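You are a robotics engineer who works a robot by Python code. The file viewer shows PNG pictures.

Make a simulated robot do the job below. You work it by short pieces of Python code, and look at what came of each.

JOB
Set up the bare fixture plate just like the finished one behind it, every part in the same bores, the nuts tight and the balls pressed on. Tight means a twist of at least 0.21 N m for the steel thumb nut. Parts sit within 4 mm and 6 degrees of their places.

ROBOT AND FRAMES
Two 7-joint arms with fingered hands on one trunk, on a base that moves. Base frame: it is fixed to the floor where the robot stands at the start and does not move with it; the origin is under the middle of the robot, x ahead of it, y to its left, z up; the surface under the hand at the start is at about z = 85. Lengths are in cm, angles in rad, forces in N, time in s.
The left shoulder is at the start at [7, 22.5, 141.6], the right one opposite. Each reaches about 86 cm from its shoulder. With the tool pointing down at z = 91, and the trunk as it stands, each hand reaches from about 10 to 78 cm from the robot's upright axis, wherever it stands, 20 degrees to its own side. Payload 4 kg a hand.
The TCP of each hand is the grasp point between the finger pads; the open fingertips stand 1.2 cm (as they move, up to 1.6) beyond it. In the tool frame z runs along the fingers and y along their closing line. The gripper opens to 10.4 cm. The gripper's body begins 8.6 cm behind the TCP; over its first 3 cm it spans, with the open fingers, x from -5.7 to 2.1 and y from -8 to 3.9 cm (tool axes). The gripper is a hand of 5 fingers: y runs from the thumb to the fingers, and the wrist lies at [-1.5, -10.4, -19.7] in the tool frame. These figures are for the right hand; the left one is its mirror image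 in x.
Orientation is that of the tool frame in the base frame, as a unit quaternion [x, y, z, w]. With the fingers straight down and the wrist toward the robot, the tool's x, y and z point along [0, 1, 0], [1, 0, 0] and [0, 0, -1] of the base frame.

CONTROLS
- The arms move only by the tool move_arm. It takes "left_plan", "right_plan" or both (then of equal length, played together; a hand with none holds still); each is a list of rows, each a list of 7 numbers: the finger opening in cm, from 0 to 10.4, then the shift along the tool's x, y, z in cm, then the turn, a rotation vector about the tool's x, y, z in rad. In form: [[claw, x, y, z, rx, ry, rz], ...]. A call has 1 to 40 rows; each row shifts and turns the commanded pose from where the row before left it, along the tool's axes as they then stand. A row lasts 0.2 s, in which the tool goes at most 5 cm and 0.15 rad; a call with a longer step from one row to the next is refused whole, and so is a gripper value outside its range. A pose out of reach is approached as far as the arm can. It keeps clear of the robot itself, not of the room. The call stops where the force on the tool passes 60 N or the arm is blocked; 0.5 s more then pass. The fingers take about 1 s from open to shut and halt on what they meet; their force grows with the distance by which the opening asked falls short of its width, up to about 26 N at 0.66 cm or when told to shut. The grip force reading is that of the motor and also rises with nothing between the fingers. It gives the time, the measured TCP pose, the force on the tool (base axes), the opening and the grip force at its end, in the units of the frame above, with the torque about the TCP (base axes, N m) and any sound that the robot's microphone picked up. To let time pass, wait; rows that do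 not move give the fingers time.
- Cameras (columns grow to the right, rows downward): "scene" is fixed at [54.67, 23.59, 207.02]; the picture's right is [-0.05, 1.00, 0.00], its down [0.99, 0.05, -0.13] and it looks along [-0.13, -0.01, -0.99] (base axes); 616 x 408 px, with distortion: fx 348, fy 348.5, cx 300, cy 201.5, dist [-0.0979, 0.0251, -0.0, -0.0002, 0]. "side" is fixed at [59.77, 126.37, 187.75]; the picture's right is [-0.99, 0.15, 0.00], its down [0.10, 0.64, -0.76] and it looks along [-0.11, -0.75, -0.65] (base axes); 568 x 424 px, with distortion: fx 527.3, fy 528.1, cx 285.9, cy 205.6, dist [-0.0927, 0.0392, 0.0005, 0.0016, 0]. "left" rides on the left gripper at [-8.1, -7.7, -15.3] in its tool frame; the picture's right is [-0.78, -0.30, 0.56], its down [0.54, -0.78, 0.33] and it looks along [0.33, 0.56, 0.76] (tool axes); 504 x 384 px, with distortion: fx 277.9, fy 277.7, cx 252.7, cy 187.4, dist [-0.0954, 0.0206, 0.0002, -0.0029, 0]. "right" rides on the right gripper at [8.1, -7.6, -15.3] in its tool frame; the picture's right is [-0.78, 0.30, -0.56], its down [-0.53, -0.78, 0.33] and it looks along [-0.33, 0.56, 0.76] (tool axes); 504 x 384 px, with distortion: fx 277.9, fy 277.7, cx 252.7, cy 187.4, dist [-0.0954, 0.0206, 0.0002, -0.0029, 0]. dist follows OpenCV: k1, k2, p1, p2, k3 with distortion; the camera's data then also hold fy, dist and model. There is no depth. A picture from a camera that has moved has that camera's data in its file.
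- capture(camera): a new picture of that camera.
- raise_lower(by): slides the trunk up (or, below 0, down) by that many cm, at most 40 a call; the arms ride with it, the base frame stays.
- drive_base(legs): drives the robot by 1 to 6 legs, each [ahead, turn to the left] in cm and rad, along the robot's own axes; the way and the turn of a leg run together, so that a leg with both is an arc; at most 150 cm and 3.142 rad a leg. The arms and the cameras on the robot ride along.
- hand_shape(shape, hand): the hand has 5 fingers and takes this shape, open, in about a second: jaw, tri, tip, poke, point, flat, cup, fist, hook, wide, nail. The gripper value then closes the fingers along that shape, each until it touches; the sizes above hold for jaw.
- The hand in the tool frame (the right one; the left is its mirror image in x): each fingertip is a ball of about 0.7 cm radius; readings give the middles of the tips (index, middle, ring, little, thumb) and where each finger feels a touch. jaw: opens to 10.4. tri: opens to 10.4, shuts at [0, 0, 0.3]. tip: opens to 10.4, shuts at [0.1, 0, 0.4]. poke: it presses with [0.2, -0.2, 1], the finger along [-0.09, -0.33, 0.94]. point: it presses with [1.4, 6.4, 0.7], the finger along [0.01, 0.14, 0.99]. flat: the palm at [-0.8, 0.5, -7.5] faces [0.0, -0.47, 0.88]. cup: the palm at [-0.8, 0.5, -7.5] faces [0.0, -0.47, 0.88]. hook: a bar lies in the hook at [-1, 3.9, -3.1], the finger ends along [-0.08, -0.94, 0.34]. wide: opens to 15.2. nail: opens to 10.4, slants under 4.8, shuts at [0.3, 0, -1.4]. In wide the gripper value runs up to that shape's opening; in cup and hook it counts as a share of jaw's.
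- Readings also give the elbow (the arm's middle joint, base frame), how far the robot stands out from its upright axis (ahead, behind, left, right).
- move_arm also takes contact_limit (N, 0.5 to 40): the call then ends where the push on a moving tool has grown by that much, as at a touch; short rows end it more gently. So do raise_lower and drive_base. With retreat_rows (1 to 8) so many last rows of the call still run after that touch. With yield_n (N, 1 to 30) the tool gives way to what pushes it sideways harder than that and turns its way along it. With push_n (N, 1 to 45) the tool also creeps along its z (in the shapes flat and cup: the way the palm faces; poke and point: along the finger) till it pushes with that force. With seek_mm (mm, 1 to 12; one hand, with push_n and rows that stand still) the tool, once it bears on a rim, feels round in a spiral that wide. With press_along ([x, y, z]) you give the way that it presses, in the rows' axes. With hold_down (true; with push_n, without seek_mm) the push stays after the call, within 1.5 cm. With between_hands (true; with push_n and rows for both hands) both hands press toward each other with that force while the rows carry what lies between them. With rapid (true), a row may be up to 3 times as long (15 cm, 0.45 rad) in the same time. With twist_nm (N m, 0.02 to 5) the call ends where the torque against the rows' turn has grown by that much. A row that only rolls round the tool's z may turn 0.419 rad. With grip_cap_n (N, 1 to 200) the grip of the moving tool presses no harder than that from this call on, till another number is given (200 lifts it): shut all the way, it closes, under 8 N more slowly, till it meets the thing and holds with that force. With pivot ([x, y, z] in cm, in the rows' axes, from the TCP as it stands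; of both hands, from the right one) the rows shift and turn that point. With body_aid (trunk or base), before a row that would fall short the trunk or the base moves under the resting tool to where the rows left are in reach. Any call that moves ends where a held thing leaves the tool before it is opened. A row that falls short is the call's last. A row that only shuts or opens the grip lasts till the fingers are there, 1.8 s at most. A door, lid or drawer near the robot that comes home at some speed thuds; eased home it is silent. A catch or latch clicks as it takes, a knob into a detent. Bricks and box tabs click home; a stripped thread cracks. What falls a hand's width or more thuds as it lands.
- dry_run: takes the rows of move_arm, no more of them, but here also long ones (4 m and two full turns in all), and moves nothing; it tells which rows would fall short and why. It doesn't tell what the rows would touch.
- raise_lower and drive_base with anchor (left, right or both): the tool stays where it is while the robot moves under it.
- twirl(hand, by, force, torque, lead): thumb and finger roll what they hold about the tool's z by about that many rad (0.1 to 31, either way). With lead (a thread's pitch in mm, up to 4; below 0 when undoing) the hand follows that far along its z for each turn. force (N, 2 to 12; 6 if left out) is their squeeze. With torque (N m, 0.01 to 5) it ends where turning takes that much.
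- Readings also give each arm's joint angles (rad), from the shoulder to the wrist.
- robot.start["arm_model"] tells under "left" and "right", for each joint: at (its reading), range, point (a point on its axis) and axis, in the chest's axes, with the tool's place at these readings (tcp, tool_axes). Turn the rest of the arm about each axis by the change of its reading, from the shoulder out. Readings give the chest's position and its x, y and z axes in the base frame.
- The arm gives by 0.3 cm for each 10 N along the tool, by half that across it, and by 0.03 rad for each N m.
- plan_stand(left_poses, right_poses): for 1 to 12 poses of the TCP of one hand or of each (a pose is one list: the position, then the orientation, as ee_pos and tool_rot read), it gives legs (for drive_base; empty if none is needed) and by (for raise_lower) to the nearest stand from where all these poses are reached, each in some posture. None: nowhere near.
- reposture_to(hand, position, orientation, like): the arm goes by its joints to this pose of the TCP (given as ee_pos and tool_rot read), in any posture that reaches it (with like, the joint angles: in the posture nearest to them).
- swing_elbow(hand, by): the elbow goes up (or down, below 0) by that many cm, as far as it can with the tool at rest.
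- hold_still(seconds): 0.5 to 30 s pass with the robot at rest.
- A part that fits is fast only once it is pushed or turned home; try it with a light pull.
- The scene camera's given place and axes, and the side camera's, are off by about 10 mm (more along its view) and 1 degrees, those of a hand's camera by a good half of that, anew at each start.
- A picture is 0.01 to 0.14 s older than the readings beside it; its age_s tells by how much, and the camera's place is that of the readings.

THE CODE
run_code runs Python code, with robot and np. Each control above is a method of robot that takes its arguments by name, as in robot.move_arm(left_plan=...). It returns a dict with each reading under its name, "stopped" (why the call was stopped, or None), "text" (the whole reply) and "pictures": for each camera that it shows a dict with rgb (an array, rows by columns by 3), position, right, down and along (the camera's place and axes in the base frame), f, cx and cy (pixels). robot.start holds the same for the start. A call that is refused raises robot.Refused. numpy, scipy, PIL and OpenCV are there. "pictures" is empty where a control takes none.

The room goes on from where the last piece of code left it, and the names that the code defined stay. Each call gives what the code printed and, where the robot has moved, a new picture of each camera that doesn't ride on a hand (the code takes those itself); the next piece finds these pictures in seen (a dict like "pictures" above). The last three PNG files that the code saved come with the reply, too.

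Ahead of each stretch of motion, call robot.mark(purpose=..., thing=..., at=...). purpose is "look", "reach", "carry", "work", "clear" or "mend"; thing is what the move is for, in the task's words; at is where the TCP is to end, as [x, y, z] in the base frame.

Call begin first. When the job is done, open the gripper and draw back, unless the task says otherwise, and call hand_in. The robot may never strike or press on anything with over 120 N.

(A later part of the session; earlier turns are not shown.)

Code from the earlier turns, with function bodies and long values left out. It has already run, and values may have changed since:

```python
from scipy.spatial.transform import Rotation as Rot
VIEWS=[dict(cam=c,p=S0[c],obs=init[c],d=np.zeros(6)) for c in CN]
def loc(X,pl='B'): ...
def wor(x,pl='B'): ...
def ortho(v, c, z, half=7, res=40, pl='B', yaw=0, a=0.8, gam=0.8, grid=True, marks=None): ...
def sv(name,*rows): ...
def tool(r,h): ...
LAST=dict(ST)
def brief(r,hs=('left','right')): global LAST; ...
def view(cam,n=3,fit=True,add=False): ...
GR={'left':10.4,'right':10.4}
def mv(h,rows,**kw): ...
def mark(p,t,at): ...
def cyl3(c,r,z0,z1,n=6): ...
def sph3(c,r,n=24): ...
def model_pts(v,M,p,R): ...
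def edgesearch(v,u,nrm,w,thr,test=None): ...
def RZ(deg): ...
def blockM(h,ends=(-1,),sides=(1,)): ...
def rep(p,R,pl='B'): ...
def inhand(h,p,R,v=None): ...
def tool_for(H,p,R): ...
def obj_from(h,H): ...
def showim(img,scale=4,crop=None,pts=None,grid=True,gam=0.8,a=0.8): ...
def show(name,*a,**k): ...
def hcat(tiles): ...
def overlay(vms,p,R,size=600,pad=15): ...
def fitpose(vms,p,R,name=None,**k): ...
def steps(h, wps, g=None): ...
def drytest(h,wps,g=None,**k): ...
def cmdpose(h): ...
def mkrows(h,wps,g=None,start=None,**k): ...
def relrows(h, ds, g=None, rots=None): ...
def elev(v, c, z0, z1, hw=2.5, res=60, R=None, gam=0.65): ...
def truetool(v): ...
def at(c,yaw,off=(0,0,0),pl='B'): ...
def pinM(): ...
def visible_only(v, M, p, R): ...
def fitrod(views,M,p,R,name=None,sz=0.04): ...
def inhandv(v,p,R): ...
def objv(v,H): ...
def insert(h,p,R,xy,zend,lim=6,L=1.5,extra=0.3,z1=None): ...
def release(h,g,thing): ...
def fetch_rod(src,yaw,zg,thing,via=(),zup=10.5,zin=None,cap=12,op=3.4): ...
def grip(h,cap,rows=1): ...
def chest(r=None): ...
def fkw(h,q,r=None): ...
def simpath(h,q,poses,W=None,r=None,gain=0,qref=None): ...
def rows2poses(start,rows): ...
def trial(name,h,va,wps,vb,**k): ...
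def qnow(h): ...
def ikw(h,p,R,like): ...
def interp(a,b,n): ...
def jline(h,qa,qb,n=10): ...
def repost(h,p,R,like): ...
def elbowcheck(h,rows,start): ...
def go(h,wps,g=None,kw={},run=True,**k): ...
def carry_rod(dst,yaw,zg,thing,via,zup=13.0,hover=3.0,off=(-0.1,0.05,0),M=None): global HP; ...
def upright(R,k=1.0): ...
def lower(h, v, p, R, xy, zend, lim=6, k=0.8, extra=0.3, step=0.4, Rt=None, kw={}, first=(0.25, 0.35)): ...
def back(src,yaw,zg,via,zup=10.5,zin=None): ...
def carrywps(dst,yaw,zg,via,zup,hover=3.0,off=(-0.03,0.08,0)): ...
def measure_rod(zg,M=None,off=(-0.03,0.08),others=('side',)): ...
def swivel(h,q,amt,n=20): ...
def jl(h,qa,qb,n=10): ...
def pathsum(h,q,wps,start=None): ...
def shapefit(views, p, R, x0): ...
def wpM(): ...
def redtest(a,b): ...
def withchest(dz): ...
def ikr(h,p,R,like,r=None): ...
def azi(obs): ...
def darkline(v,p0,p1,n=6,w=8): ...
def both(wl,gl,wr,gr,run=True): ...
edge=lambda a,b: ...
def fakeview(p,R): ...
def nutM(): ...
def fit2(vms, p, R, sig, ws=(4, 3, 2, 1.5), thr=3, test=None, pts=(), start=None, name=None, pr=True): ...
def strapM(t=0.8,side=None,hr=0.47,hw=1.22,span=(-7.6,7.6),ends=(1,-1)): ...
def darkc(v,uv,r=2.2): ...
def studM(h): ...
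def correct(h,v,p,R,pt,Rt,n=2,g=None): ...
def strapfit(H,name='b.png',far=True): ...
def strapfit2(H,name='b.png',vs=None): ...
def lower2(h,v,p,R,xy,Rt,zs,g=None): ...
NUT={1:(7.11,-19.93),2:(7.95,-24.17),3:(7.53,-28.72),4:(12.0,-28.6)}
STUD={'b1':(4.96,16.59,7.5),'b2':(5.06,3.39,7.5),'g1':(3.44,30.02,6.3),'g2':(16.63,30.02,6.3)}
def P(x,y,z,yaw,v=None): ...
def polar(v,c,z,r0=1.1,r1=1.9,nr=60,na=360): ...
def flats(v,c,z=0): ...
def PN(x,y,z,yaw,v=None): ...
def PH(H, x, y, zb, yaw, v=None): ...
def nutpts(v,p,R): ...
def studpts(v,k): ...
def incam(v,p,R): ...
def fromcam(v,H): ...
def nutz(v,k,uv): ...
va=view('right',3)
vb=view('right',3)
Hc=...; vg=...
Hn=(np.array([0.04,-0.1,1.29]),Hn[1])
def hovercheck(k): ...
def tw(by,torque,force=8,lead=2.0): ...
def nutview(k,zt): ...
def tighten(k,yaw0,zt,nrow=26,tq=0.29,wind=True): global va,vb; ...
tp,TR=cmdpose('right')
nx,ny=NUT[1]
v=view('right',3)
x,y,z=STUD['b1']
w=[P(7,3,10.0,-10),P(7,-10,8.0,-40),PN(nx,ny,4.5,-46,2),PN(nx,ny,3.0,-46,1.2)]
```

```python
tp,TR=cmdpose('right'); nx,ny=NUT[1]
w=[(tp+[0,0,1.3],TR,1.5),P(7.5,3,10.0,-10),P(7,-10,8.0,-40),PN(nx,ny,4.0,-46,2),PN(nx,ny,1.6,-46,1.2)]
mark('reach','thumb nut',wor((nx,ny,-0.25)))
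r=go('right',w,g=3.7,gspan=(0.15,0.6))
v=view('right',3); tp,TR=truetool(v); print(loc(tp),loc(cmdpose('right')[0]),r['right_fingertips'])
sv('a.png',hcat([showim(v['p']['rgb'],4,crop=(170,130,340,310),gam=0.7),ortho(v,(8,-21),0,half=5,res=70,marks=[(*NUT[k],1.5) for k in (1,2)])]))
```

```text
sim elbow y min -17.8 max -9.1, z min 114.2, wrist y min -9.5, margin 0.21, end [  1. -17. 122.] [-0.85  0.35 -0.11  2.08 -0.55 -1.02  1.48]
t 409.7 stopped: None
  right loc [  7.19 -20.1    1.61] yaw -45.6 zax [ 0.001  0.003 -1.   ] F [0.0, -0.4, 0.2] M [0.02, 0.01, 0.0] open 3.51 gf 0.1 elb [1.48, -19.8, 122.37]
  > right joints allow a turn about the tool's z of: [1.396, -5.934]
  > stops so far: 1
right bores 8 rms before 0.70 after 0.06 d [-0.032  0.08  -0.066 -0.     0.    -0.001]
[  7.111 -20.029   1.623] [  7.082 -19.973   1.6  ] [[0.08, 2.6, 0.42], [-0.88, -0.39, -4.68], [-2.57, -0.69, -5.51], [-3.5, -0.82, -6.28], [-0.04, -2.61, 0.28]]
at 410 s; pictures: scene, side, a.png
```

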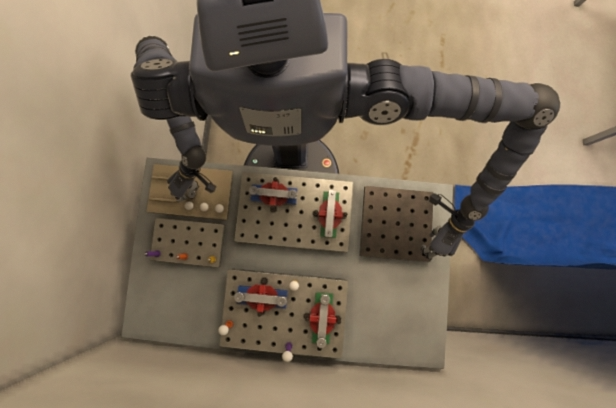

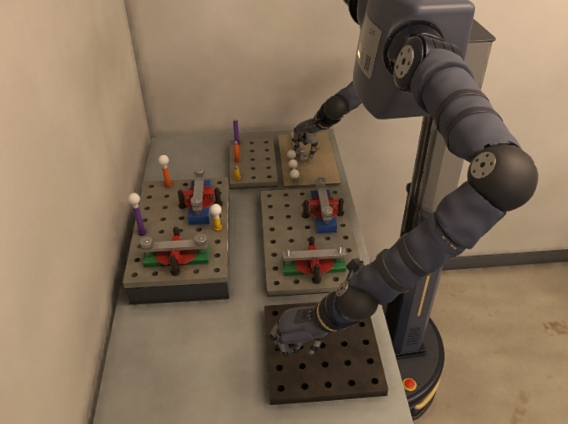

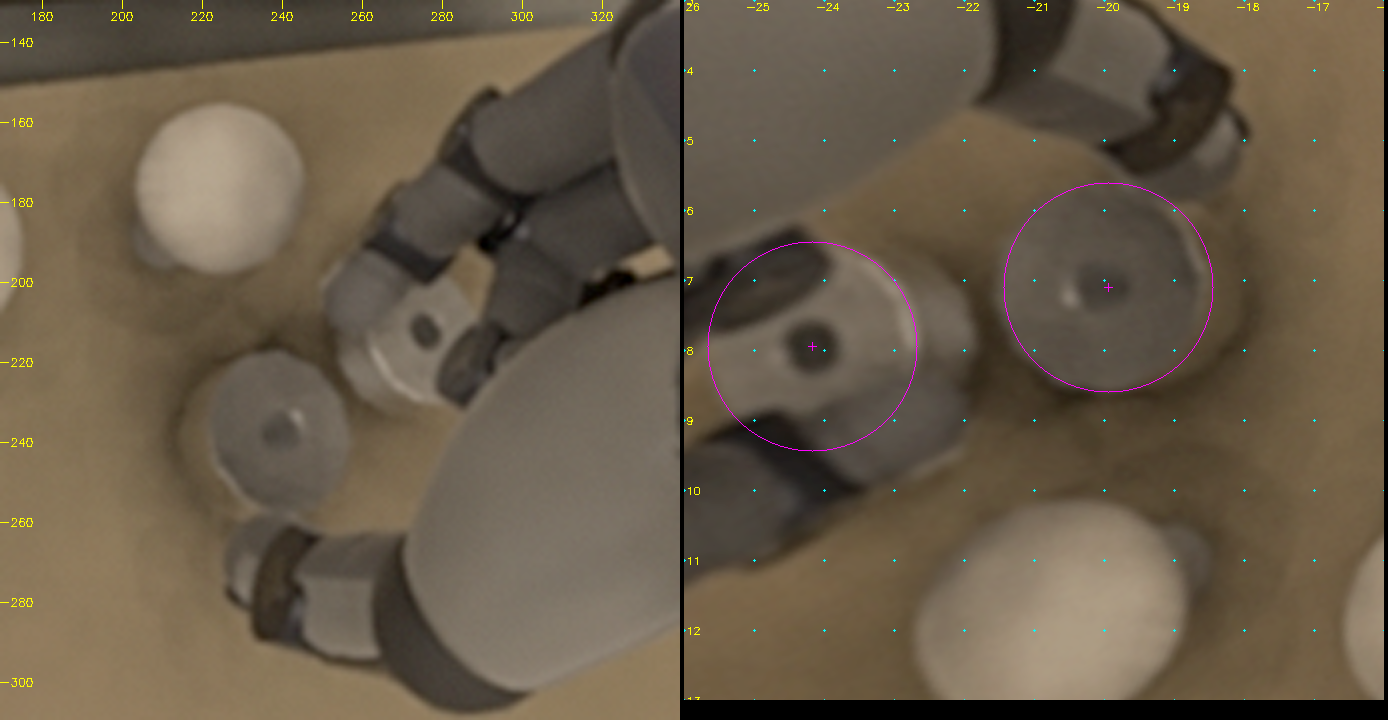

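```python
def picknut(xy,d):
    global Hn,Hc,vg
    r=mv('right',relrows('right',[(d[0]*.5,d[1]*.5,d[2]*.28),(d[0]*.5,d[1]*.5,d[2]*.28),(0,0,d[2]*.25),(0,0,d[2]*.19)]),contact_limit=5)
    if r['stopped']: return
    r=grip('right',10)
    v=view('right',3); tp,TR=truetool(v); print(loc(tp))
    p,R=fit2([(v,nutM())],wor((*xy,-1.6)),RZ(0),(.15,.15,.03,.02,.02,1e-3),name='b.png'); rep(p,R); Hn=inhandv(v,p,R); print(Hn[0]); vg=v; Hc=incam(v,p,R); print(Hc[0])
print(Hc[0])
picknut((7.1,-20.0),(0,0.02,-1.9))
```

```text
[-0.8    3.586 19.613]
t 411.0 stopped: None
  right loc [  7.29 -19.88  -0.3 ] yaw -45.6 zax [ 0.001  0.003 -1.   ] F [0.7, 0.5, 0.0] M [0.0, 0.01, -0.06] open 3.51 gf 0.0 elb [2.31, -19.26, 121.32]
  > right joints allow a turn about the tool's z of: [1.396, -5.934]
  > stops so far: 1
t 412.3 stopped: None
  right loc [  7.25 -19.88  -0.32] yaw -45.6 zax [ 0.001  0.003 -1.   ] F [-0.4, -0.9, -0.1] M [-0.02, 0.0, 0.01] open 2.43 gf 10.8 elb [2.06, -18.81, 121.28]
  > left_mean force: [0.08, 0.0, -0.04]
  > right_mean force: [0.05, 0.05, 0.2]
  > right_touch: [[0.04, 1.52, 0.42], -, -, -, [-0.1, -1.38, 0.27]]
  > right joints allow a turn about the tool's z of: [1.396, -5.934]
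  > stops so far: 1
[[0.1, 1.93, 0.35], [-0.92, -0.43, -5.23], [-2.5, -0.74, -5.96], [-3.57, -0.78, -6.65], [0.01, -1.85, 0.29]]
right bores 7 rms before 0.99 after 0.07 d [-0.057  0.086 -0.053 -0.001 -0.    -0.   ]
[  7.173 -19.782  -0.341]
fit [-0.007 -0.065  0.006 -0.012 -0.004 -0.   ] sd [0.031 0.037 0.029 0.015 0.017 0.001] n [40] med 0.45
obj loc [  7.09 -20.06  -1.59] yaw 0.00 up [-0.004  0.012  1.   ]
[-0.258  0.149  1.251]
[-0.658  3.525 19.752]
at 412 s; pictures: scene, side, b.png
```

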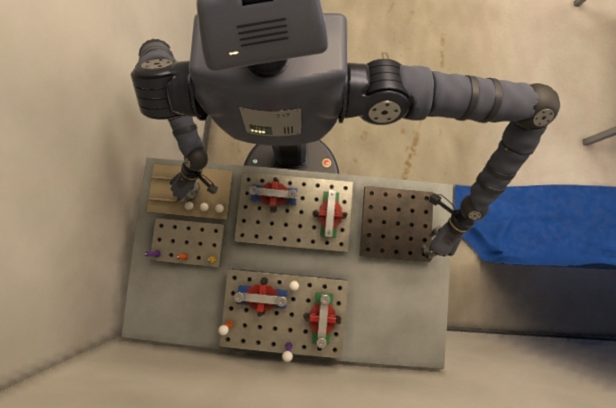

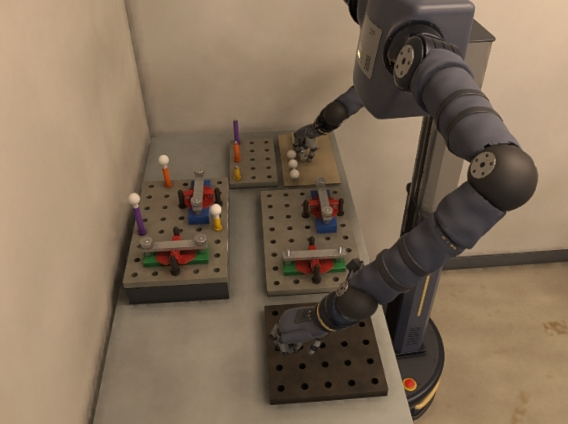

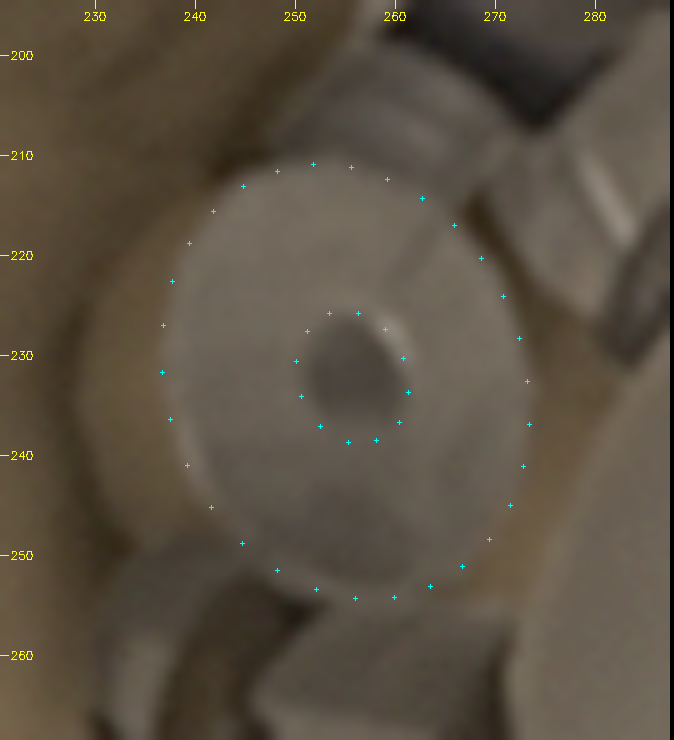

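```python
Hn=(np.array([-0.1,0.05,1.29]),Hn[1])
tp,TR=cmdpose('right'); x,y,z=STUD['g1']
w=[(tp+[0,0,2.0],TR,1.2),(tp+[0,0,4.8],TR,2.5),P(7.5,-10,8.8,-30),P(9,4,10.1,5),P(8,19,10.0,50),PH(Hn,x+0.8,y-2,8.2,74,2.5),PH(Hn,x,y,7.35,78,1.5)]
mark('carry','thumb nut',w[-1][0]-[0,0,2])
r=go('right',w)
def hovercheck(k,zs=None):
    v=view('right',3,add=True); tp,TR=truetool(v); print('tool',loc(tp)); p,R=fromcam(v,Hc); rep(p,R); x,y,z=STUD[k]
    sv('a.png',hcat([showim(v['p']['rgb'],8,crop=(208,200,285,270),pts=np.r_[nutpts(v,p,R)[:32],studpts(v,k)[:6]],gam=0.6,a=1.2),ortho(v,(x,y),z-1.8,half=2,res=140,gam=0.6,a=1.2,marks=[(x,y,0.4),(x,y,0.5)])]))
    return v,p,R
v,p,R=hovercheck('g1')
```

```text
sim elbow y min -19.9 max -6.5, z min 111.0, wrist y min -9.5, margin 0.18, end [ 25.  -6. 111.] [ 0.07  0.07 -1.28  1.84  0.08 -1.14  0.01]
t 417.4 stopped: None
  right loc [ 3.25 30.09  8.63] yaw 77.9 zax [ 0.  0. -1.] F [-0.3, -0.2, -0.2] M [-0.01, -0.03, -0.03] open 2.26 gf 9.7 elb [25.1, -6.07, 110.72]
  > right_touch: [[-0.01, 1.54, 0.33], -, -, -, [-0.17, -1.39, 0.36]]
  > right joints allow a turn about the tool's z of: [0.698, -1.571]
  > stops so far: 1
right bores 22 rms before 0.46 after 0.07 d [-0.007  0.032  0.084 -0.     0.002 -0.001]
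tool [ 3.322 30.102  8.571]
obj loc [ 3.45 30.12  7.33] yaw 123.48 up [-0.014 -0.011  1.   ]
at 417 s; pictures: scene, side, a.png
```

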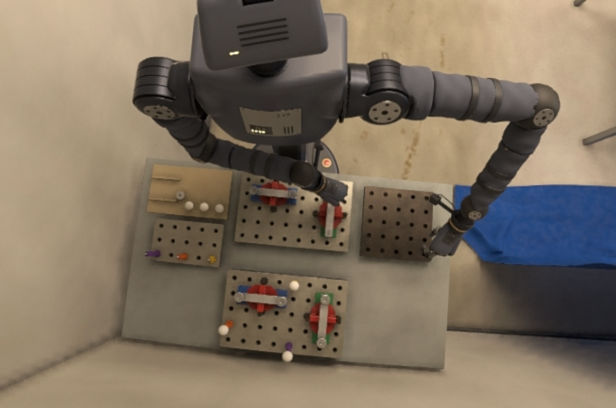

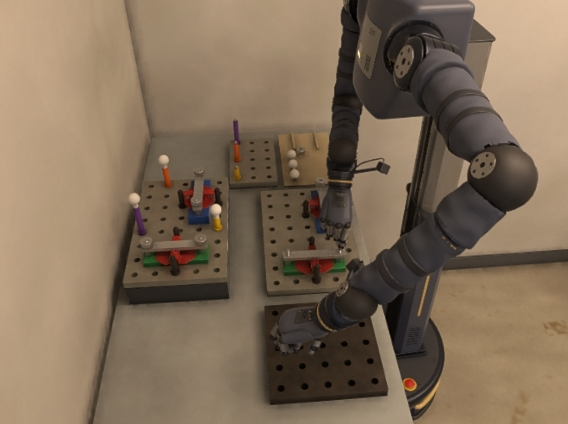

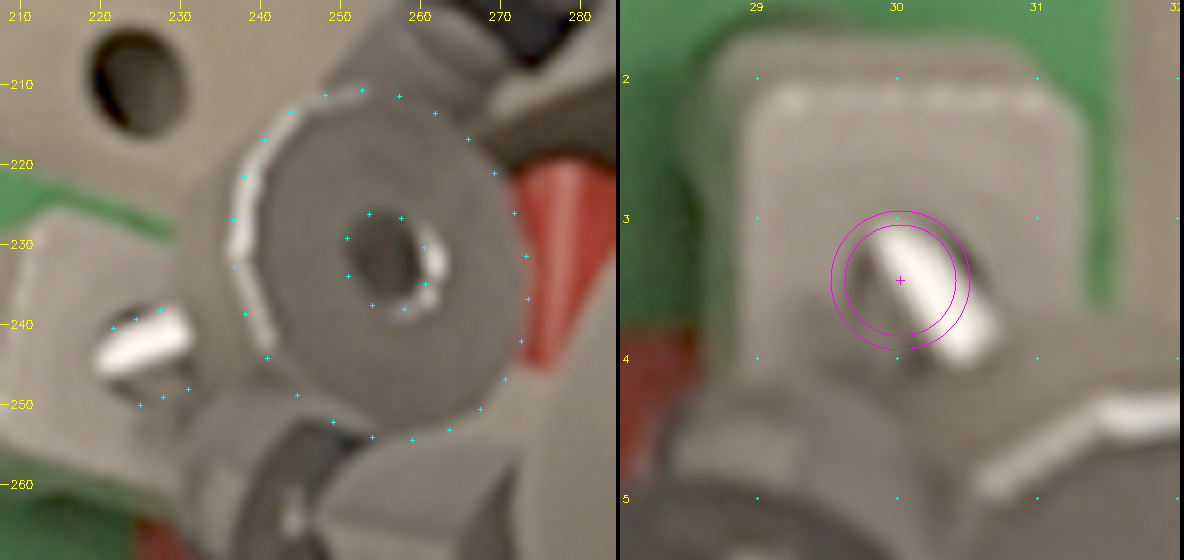

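```python
STUD['g1']=(3.45,30.05,6.3)
mark('carry','thumb nut',wor((3.35,30.0,6.45)))
r=mv('right',relrows('right',[(-0.02,-0.1,-0.3)]+[(0,0,-0.25)]*8),contact_limit=3)
v,p,R=hovercheck('g1')
if abs(loc(p)[2]-5.2)<0.2:
    mark('work','thumb nut',tool(LAST,'right')[0]-[0,0,0.65])
    r=tw(24,0.08)
    v=nutview('g1',6.15)
```

```text
t 418.9 stopped: stopped in row 5 (right hand): the force on the tool changed by as much as was asked; the commanded pose now lies on the row's line, as far along as the tool got
  right loc [ 3.42 30.05  7.85] yaw 77.7 zax [ 0.004  0.001 -1.   ] F [-0.1, 1.1, -0.6] M [-0.02, -0.01, 0.02] open 2.27 gf 10.0 elb [25.14, -6.71, 111.08]
  > right_touch: [[0.06, 1.41, 0.38], -, -, -, [-0.18, -1.41, 0.3]]
  > right joints allow a turn about the tool's z of: [0.698, -1.571]
  > stops so far: 1
  > stopped in row 5 (right hand): the force on the tool changed by as much as was asked; the commanded pose now lies on the row's line, as far along as the tool got
right bores 20 rms before 0.68 after 0.07 d [-0.086 -0.002 -0.078  0.001 -0.001  0.002]
tool [ 3.299 30.027  7.861]
obj loc [ 3.47 29.97  6.53] yaw 123.40 up [-0.014 -0.013  1.   ]
at 419 s; pictures: scene, side, a.png
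```

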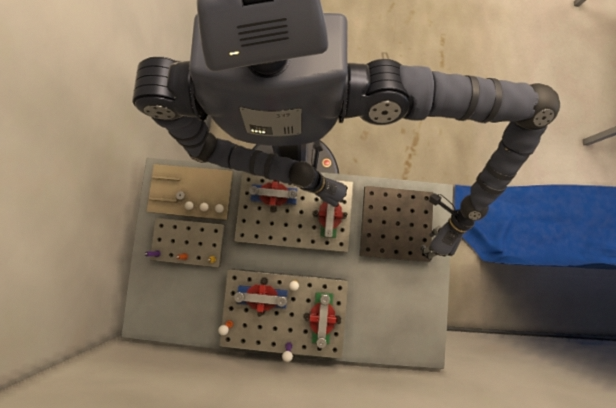

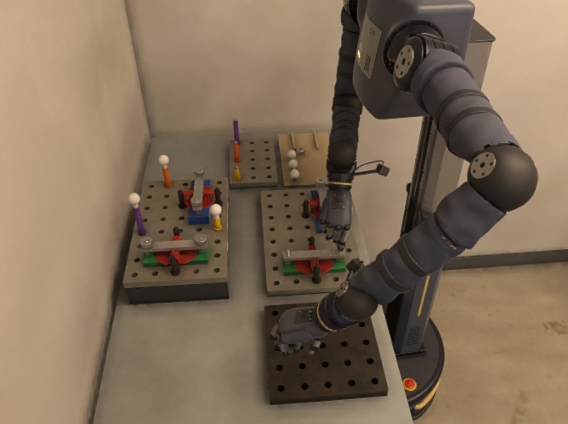

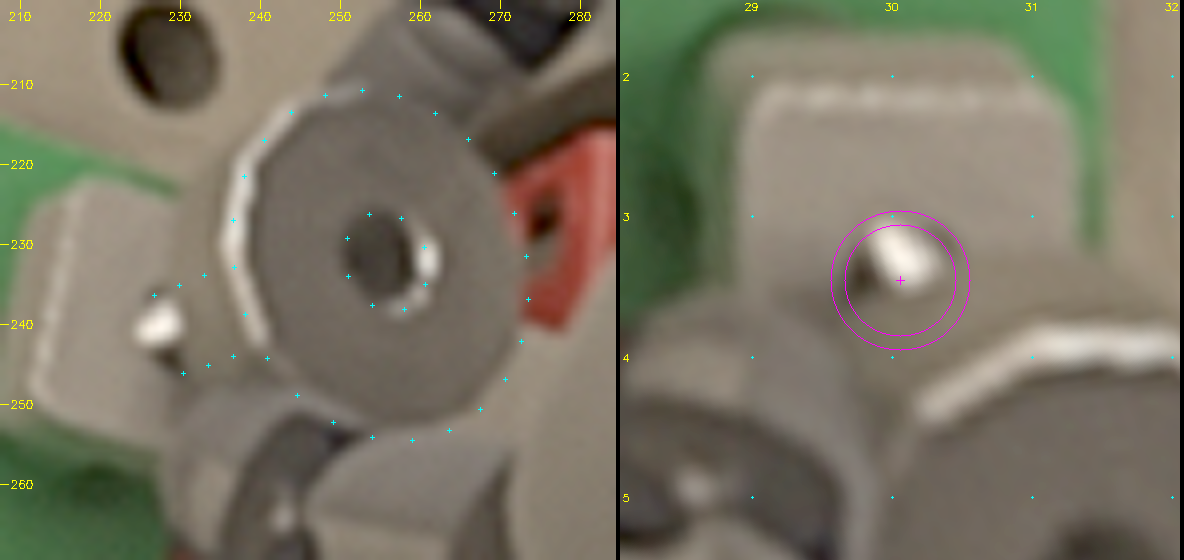

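```python
r=mv('right',relrows('right',[(-0.02,0.04,-0.1)]+[(0,0,-0.2)]*7),contact_limit=5)
v,p,R=hovercheck('g1')
```

```text
t 420.9 stopped: None
  right loc [ 3.43 29.98  6.44] yaw 77.7 zax [ 0.004  0.001 -1.   ] F [-0.3, -1.3, 2.2] M [0.0, 0.0, -0.02] open 2.23 gf 10.5 elb [24.97, -6.57, 111.03]
  > right_touch: [[0.13, 1.57, 0.45], -, -, -, [-0.16, -1.41, 0.26]]
  > right joints allow a turn about the tool's z of: [0.698, -1.571]
  > stops so far: 1
right bores 23 rms before 0.71 after 0.06 d [-0.001  0.051 -0.091  0.001  0.003  0.001]
tool [ 3.442 29.928  6.531]
obj loc [ 3.47 29.98  5.16] yaw 123.38 up [-0.015 -0.014  1.   ]
at 421 s; pictures: scene, side, a.png
```

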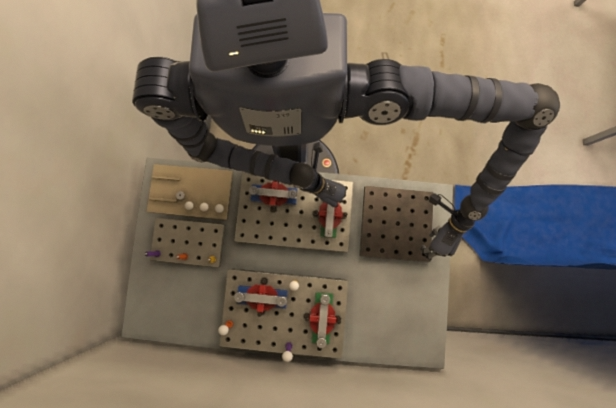

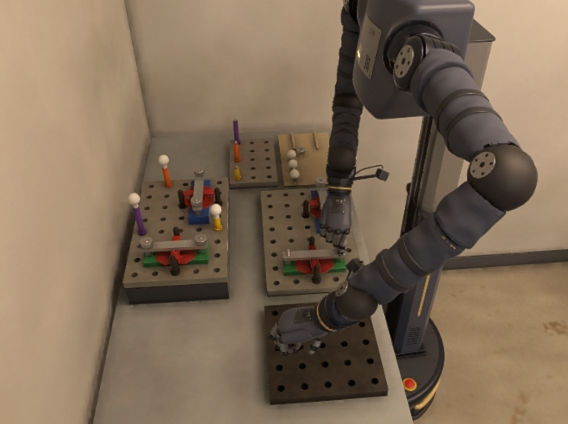

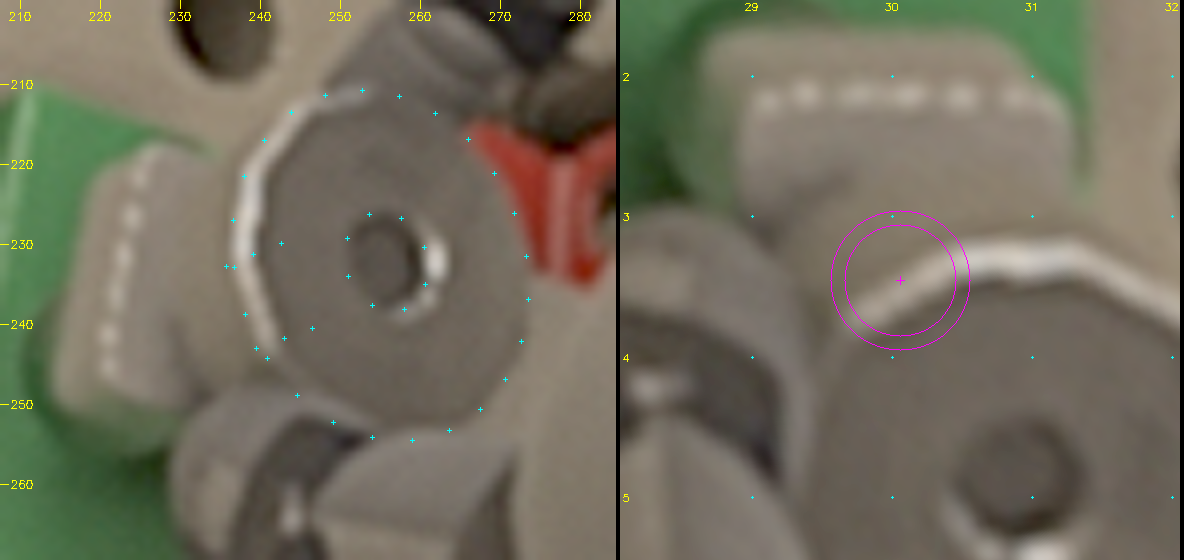

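```python
mark('work','thumb nut',tool(LAST,'right')[0]-[0,0,0.65])
r=tw(24,0.08)
v=nutview('g1',6.15)
```

```text
t 480.2 stopped: None
  right loc [ 3.35 30.03  5.69] yaw 77.7 zax [ 0.004  0.001 -1.   ] F [-0.3, -0.3, -0.4] M [0.0, -0.03, -0.02] open 3.12 gf 0.0 elb [24.94, -6.59, 110.81]
  > stops so far: 1
  > fingers rolled: 21.066
  > strokes: 30
[[0.03, 2.38, 0.32], [-0.88, -0.32, -5.31], [-2.49, -0.54, -5.79], [-3.67, -0.61, -6.55], [0.04, -2.35, 0.3]]
right bores 19 rms before 0.65 after 0.08 d [0.057 0.05  0.09  0.    0.001 0.   ]
tool [ 3.463 30.044  5.652] cmd [ 3.305 29.919  5.666]
at 480 s; pictures: scene, side, a.png
```

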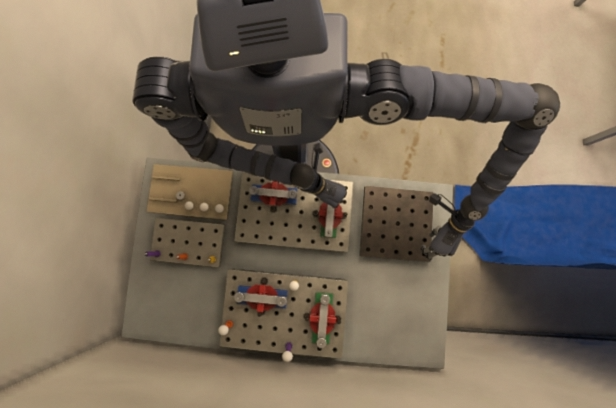

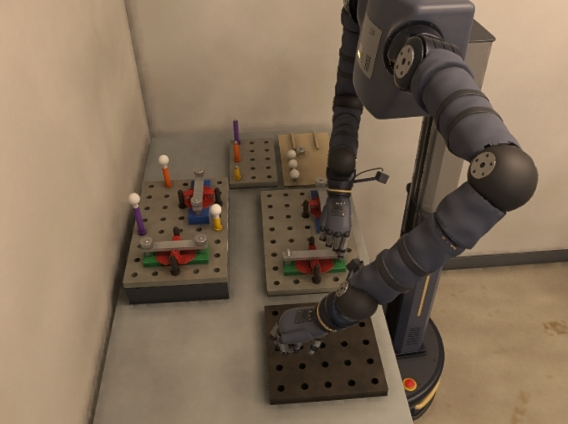

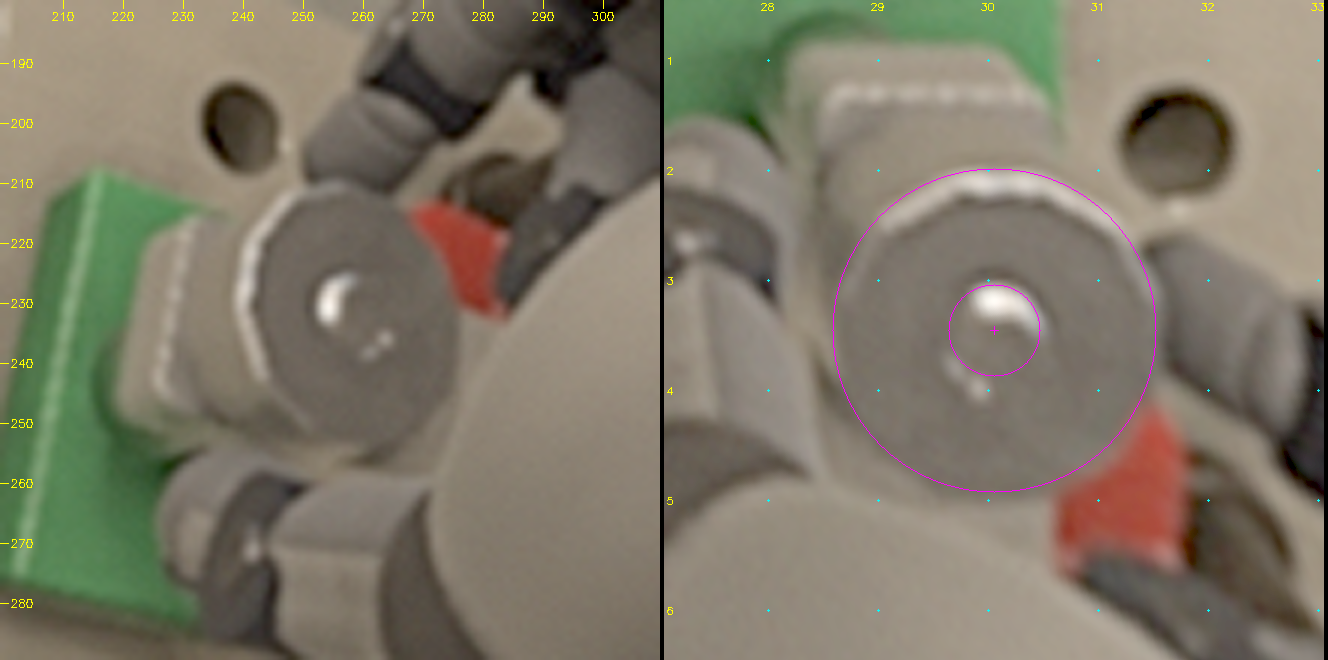

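```python
r=tw(7,0.08,lead=1.5)
v=nutview('g1',6.15)
```

```text
t 485.1 stopped: the twist at the wrist rose to the torque asked for
  right loc [ 3.3  29.95  5.71] yaw 78.0 zax [ 0.003  0.004 -1.   ] F [0.5, -0.1, -0.1] M [-0.02, -0.01, 0.0] open 2.98 gf 0.1 elb [24.7, -6.65, 110.85]
  > left_mean force: [-0.03, 0.18, -0.01]
  > right_mean force: [0.5, 0.81, 0.1]
  > stops so far: 1
  > fingers rolled: 0.646
  > strokes: 1
  > stopped: the twist at the wrist rose to the torque asked for
[[0.03, 2.38, 0.32], [-0.82, -0.4, -5.05], [-2.49, -0.72, -5.78], [-3.6, -0.7, -6.35], [0.04, -2.35, 0.3]]
right bores 19 rms before 0.58 after 0.07 d [-0.049  0.055  0.081 -0.001  0.001 -0.   ]
tool [ 3.338 29.923  5.617] cmd [ 3.308 29.92   5.701]
at 485 s; pictures: scene, side, a.png
```

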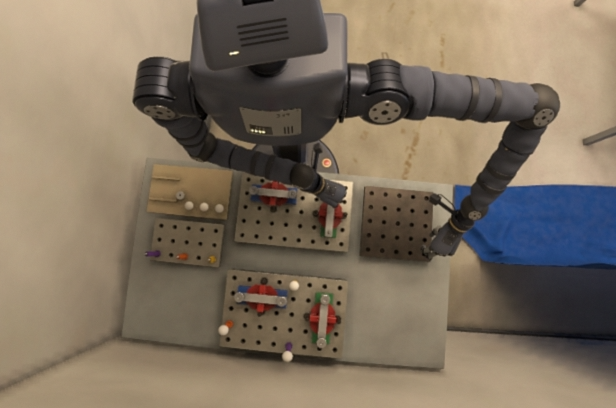

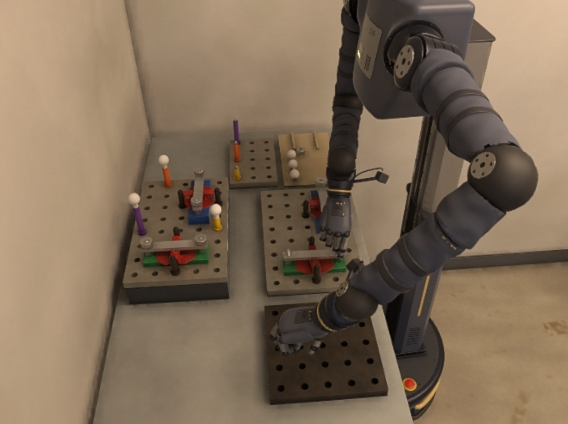

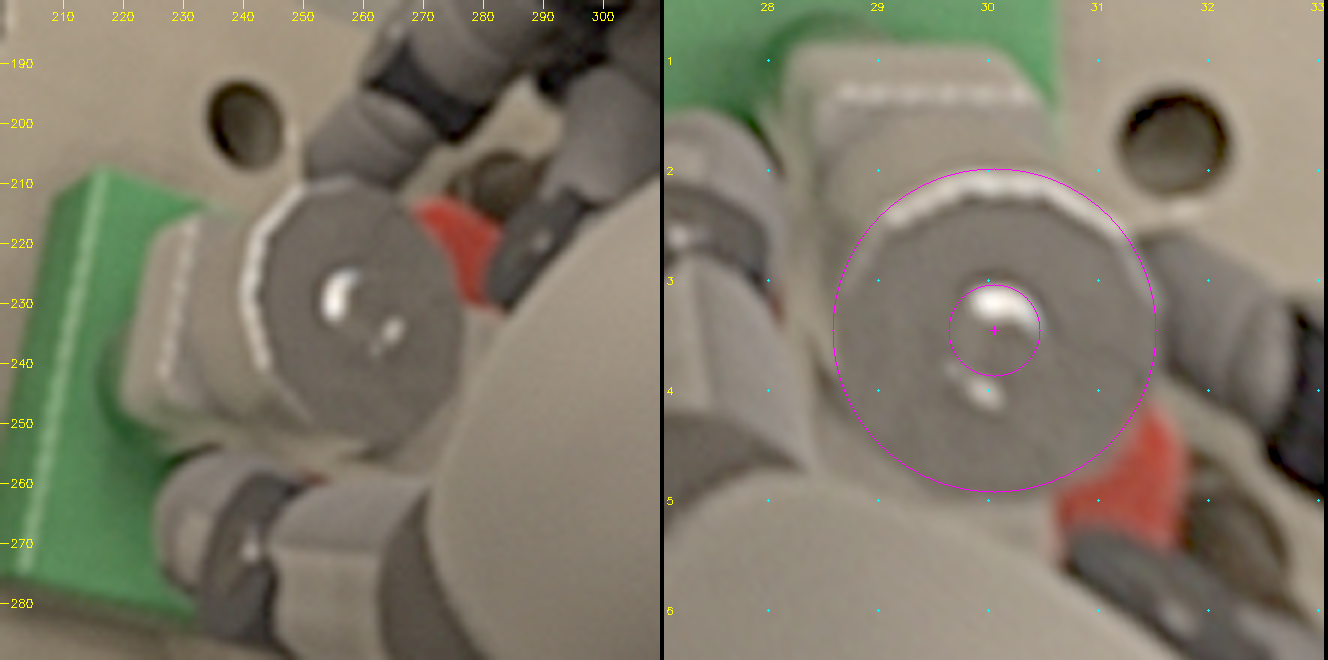

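```python
tp,TR=cmdpose('right'); nx,ny=NUT[2]
w=[(tp+[0,0,2.3],TR,1.2),(tp+[0.5,-1,4.2],TR,2.5),P(9,17,10.0,40),P(9,3,10.0,-5),P(8,-14,7.5,-55),PN(nx,ny,4.0,-78,2),PN(nx,ny,1.6,-78,1.2)]
mark('reach','thumb nut',wor((nx,ny,-0.25)))
r=go('right',w,g=3.8,gspan=(0,0.02))
v=view('right',3); tp,TR=truetool(v); print(loc(tp),loc(cmdpose('right')[0]),r['right_fingertips'])
sv('a.png',hcat([showim(v['p']['rgb'],4,crop=(170,130,340,310),gam=0.7),ortho(v,(8,-24),0,half=5,res=70,marks=[(*NUT[k],1.5) for k in (2,)])]))
```

```text
sim elbow y min -15.4 max -6.6, z min 110.9, wrist y min -10.6, margin 0.22, end [  4. -12. 118.] [-0.69  0.19  0.03  2.03 -0.5  -1.33  1.65]
t 491.3 stopped: None
  right loc [  7.77 -24.07   1.47] yaw -78.0 zax [ 0.004  0.002 -1.   ] F [0.1, -0.3, -0.7] M [0.03, -0.02, 0.0] open 3.4 gf 0.0 elb [3.67, -14.03, 118.1]
  > right joints allow a turn about the tool's z of: [1.396, -6.109]
  > stops so far: 1
right bores 5 rms before 0.84 after 0.08 d [ 0.058  0.056 -0.02  -0.     0.    -0.001]
[  7.69  -24.048   1.508] [  7.917 -24.123   1.598] [[-0.06, 2.62, 0.36], [-0.89, -0.37, -4.71], [-2.58, -0.6, -5.5], [-3.56, -0.9, -6.24], [-0.02, -2.64, 0.32]]
at 491 s; pictures: scene, side, a.png
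```

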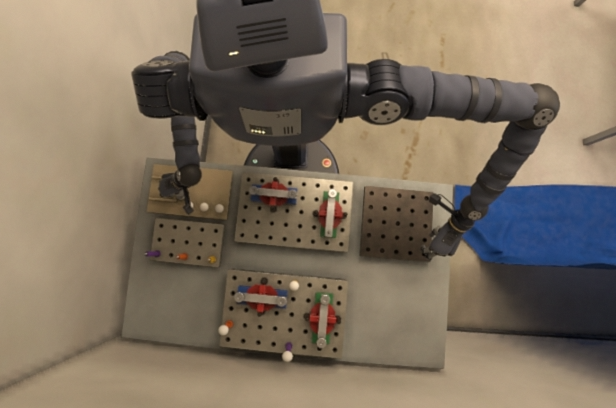

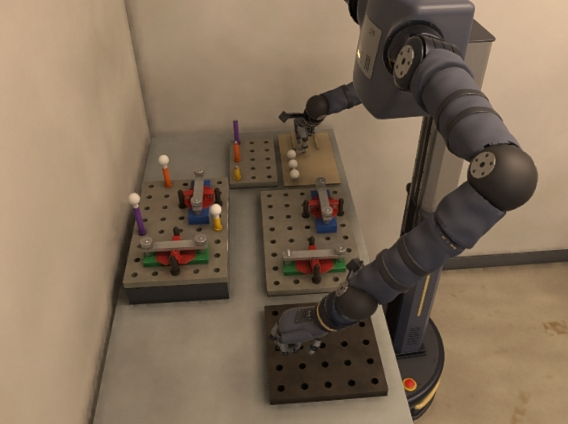

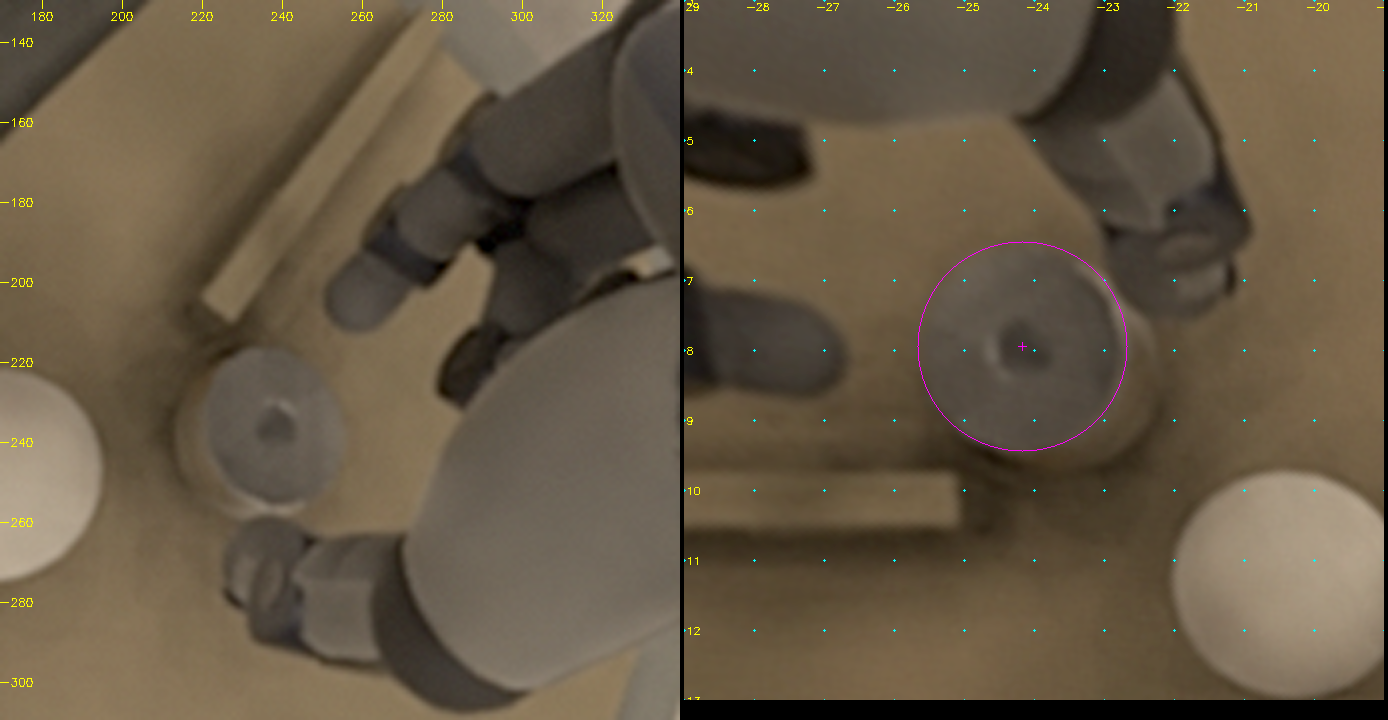

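```python
vv=[w for w in VIEWS if w['cam']=='right' and 'r' in w][-25:]
Hs=[incam(w,*truetool(w)) for w in vv]
TC=(np.mean([h[0] for h in Hs],0),Rot.from_matrix([h[1] for h in Hs]).mean().as_matrix()); print(TC[0],np.std([h[0] for h in Hs],0),len(vv))
_truetool=truetool
def truetool(v):
    return fromcam(v,TC) if v['cam']=='right' else _truetool(v)
tp,TR=truetool(v); l=loc(tp); print(l)
d=np.array([7.95,-24.15,-0.3])-l; print(d)
picknut((7.95,-24.15),d)
```

```text
[-0.003  3.046 18.728] [0.075 0.073 0.092] 20
[  7.823 -24.218   1.563]
[ 0.127  0.068 -1.863]
t 492.5 stopped: None
  right loc [  7.98 -24.26  -0.15] yaw -78.0 zax [ 0.004  0.002 -1.   ] F [-0.1, 0.3, -0.9] M [-0.04, -0.01, -0.01] open 3.4 gf 0.1 elb [4.23, -13.84, 117.36]
  > right joints allow a turn about the tool's z of: [1.745, -6.109]
  > stops so far: 1
t 493.8 stopped: None
  right loc [  7.97 -24.26  -0.15] yaw -78.0 zax [ 0.004  0.002 -1.   ] F [-0.4, 0.0, -0.4] M [0.0, 0.0, -0.01] open 2.32 gf 10.0 elb [4.28, -13.7, 117.76]
  > left_mean force: [-0.16, 0.08, 0.01]
  > right_mean force: [0.03, -0.06, 0.31]
  > right_touch: [[0.01, 1.28, 0.53], -, -, -, [0.04, -1.39, 0.32]]
  > right joints allow a turn about the tool's z of: [1.745, -6.109]
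  > stops so far: 1
[[-0.03, 1.75, 0.38], [-0.96, -0.36, -5.18], [-2.39, -0.67, -6.01], [-3.51, -0.84, -6.64], [0.0, -1.98, 0.38]]
right bores 5 rms before 1.62 after 0.06 d [-0.042 -0.094  0.004  0.001 -0.002  0.001]
[  7.895 -24.195  -0.211]
fit [-0.01   0.066 -0.001 -0.003  0.     0.   ] sd [0.034 0.036 0.029 0.016 0.017 0.001] n [40] med 0.54
obj loc [  7.94 -24.08  -1.6 ] yaw -0.00 up [0.    0.003 1.   ]
[ 0.059 -0.096  1.39 ]
[-0.847  3.556 19.714]
at 494 s; pictures: scene, side, b.png
```

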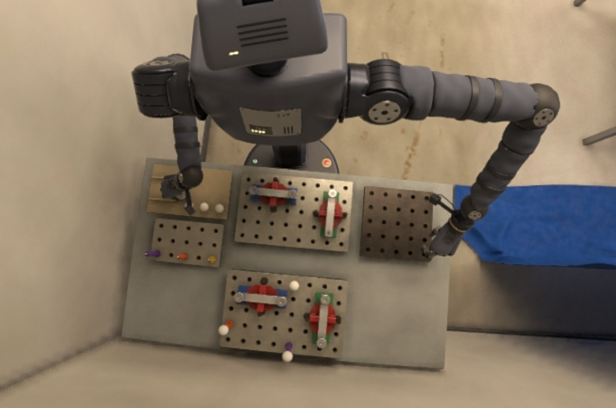

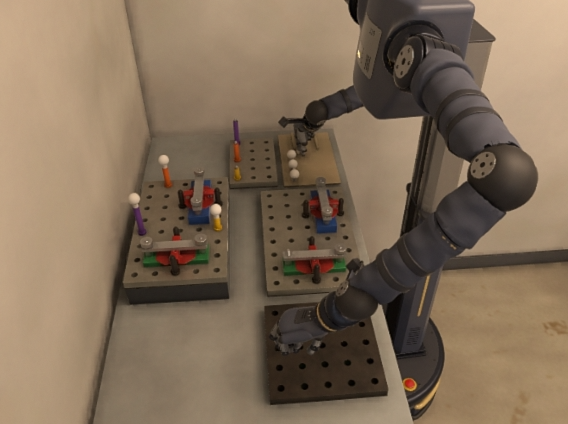

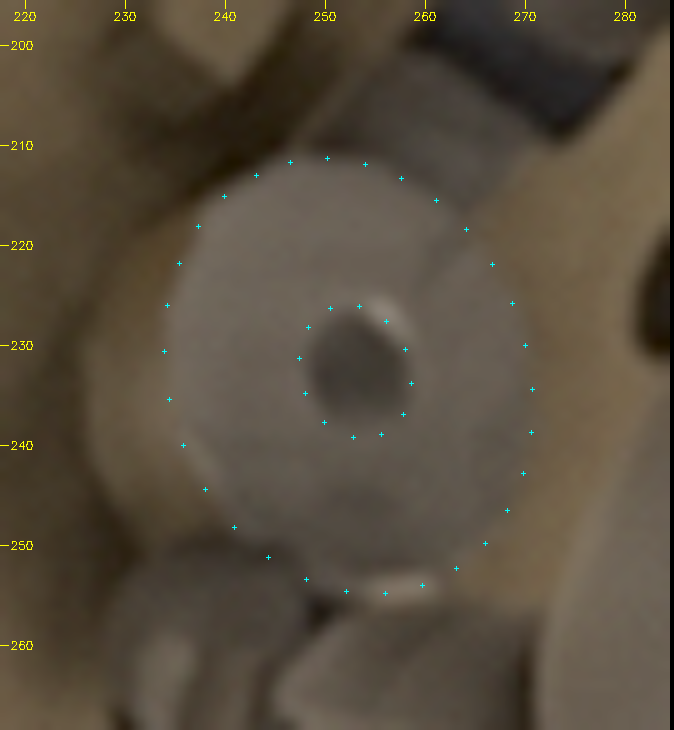

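```python
tp,TR=cmdpose('right'); x,y,z=STUD['g2']
w=[(tp+[0,0,2.0],TR,1.2),(tp+[0,0,5.2],TR,2.5),P(11,-9,8.8,-38),P(13.5,6,9.6,8),P(15.5,20,9.6,54),PH(Hn,x,y-1.5,8.0,78,2.5),PH(Hn,x,y,7.35,82,1.5)]
mark('carry','thumb nut',w[-1][0]-[0,0,2])
r=go('right',w)
v,p,R=hovercheck('g2')
```

```text
sim elbow y min -17.2 max -6.5, z min 112.0, wrist y min -10.5, margin 0.22, end [ 37.  -7. 114.] [ 0.41  0.08 -1.21  1.62  0.51 -1.05 -0.16]
t 499.6 stopped: None
  right loc [16.83 30.12  8.64] yaw 82.1 zax [ 0.002 -0.    -1.   ] F [0.1, -0.6, 0.1] M [-0.05, -0.02, 0.01] open 2.15 gf 9.8 elb [36.35, -6.25, 113.67]
  > right_touch: [[0.06, 1.31, 0.44], -, -, -, [-0.05, -1.53, 0.29]]
  > right joints allow a turn about the tool's z of: [0.873, -1.396]
  > stops so far: 1
right bores 26 rms before 0.94 after 0.10 d [ 0.048  0.016  0.112 -0.002  0.     0.003]
tool [16.718 30.138  8.574]
obj loc [16.65 30.05  7.18] yaw 159.79 up [-0.009 -0.006  1.   ]
at 500 s; pictures: scene, side, a.png
```

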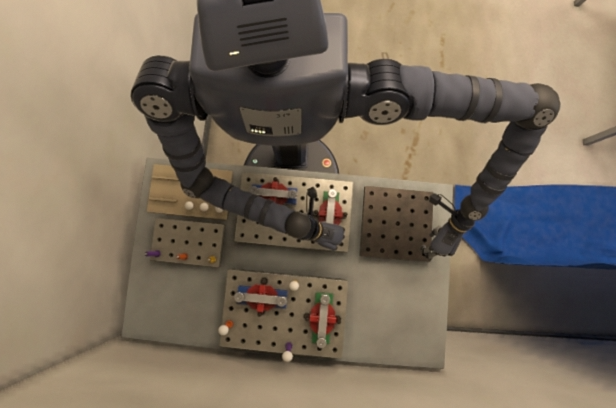

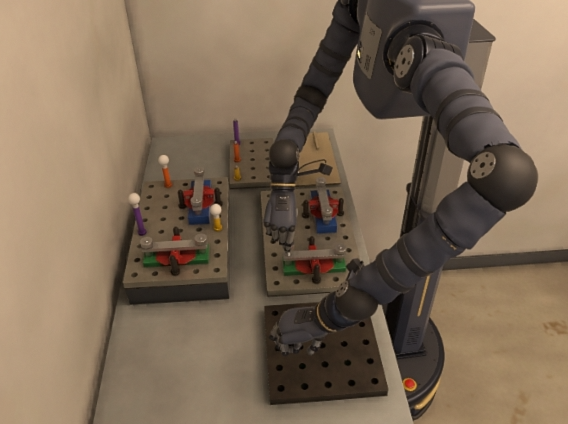

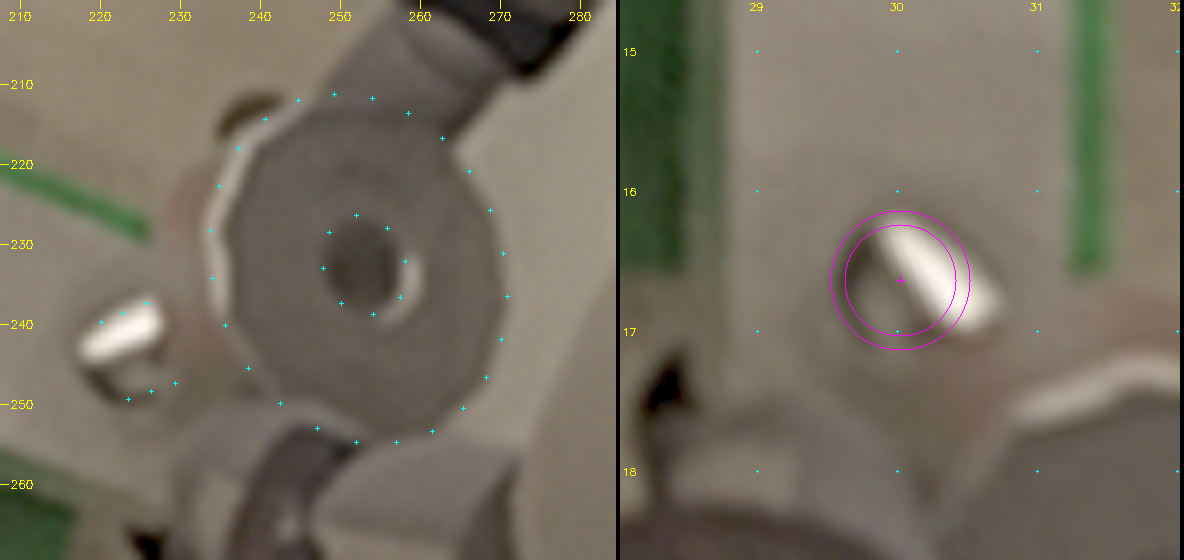

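```python
STUD['g2']=(16.62,30.06,6.3)
mark('carry','thumb nut',wor((16.7,30.1,6.5)))
r=mv('right',relrows('right',[(-0.04,0.0,-0.3)]+[(0,0,-0.25)]*7),contact_limit=5)
v,p,R=hovercheck('g2')
if abs(loc(p)[2]-5.15)<0.2:
    mark('work','thumb nut',tool(LAST,'right')[0]-[0,0,0.65])
    r=tw(24,0.08)
    if not r['stopped']: r=tw(7,0.08,lead=1.5)
    v=nutview('g2',6.2)
```

```text
t 501.6 stopped: None
  right loc [16.82 30.18  6.55] yaw 81.9 zax [ 0.002  0.004 -1.   ] F [-0.3, -1.7, -0.3] M [0.01, 0.0, 0.0] open 2.14 gf 9.8 elb [35.73, -6.26, 113.49]
  > right_touch: [[0.06, 1.28, 0.38], -, -, -, [0.14, -1.53, 0.29]]
  > right joints allow a turn about the tool's z of: [0.873, -1.396]
  > stops so far: 1
right bores 22 rms before 0.98 after 0.09 d [ 0.057 -0.003  0.043  0.001  0.003  0.   ]
tool [16.707 30.105  6.595]
obj loc [16.64 30.02  5.2 ] yaw 159.82 up [-0.009 -0.007  1.   ]
t 557.0 stopped: the twist at the wrist rose to the torque asked for
  right loc [16.63 30.24  5.95] yaw 81.9 zax [ 0.002  0.004 -1.   ] F [0.3, -0.3, -1.6] M [0.0, -0.03, -0.04] open 3.37 gf 0.1 elb [35.57, -6.18, 113.41]
  > stops so far: 1
  > fingers rolled: 19.792
  > strokes: 28
  > stopped: the twist at the wrist rose to the torque asked for
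[[0.1, 2.22, 0.42], [-0.96, -0.32, -5.09], [-2.52, -0.57, -5.87], [-3.73, -0.71, -6.5], [0.02, -2.32, 0.19]]
right bores 21 rms before 0.33 after 0.08 d [-0.048  0.074 -0.079  0.001  0.002  0.001]
tool [16.688 30.162  6.006] cmd [16.635 30.08   6.026]
at 557 s; pictures: scene, side, a.png
```

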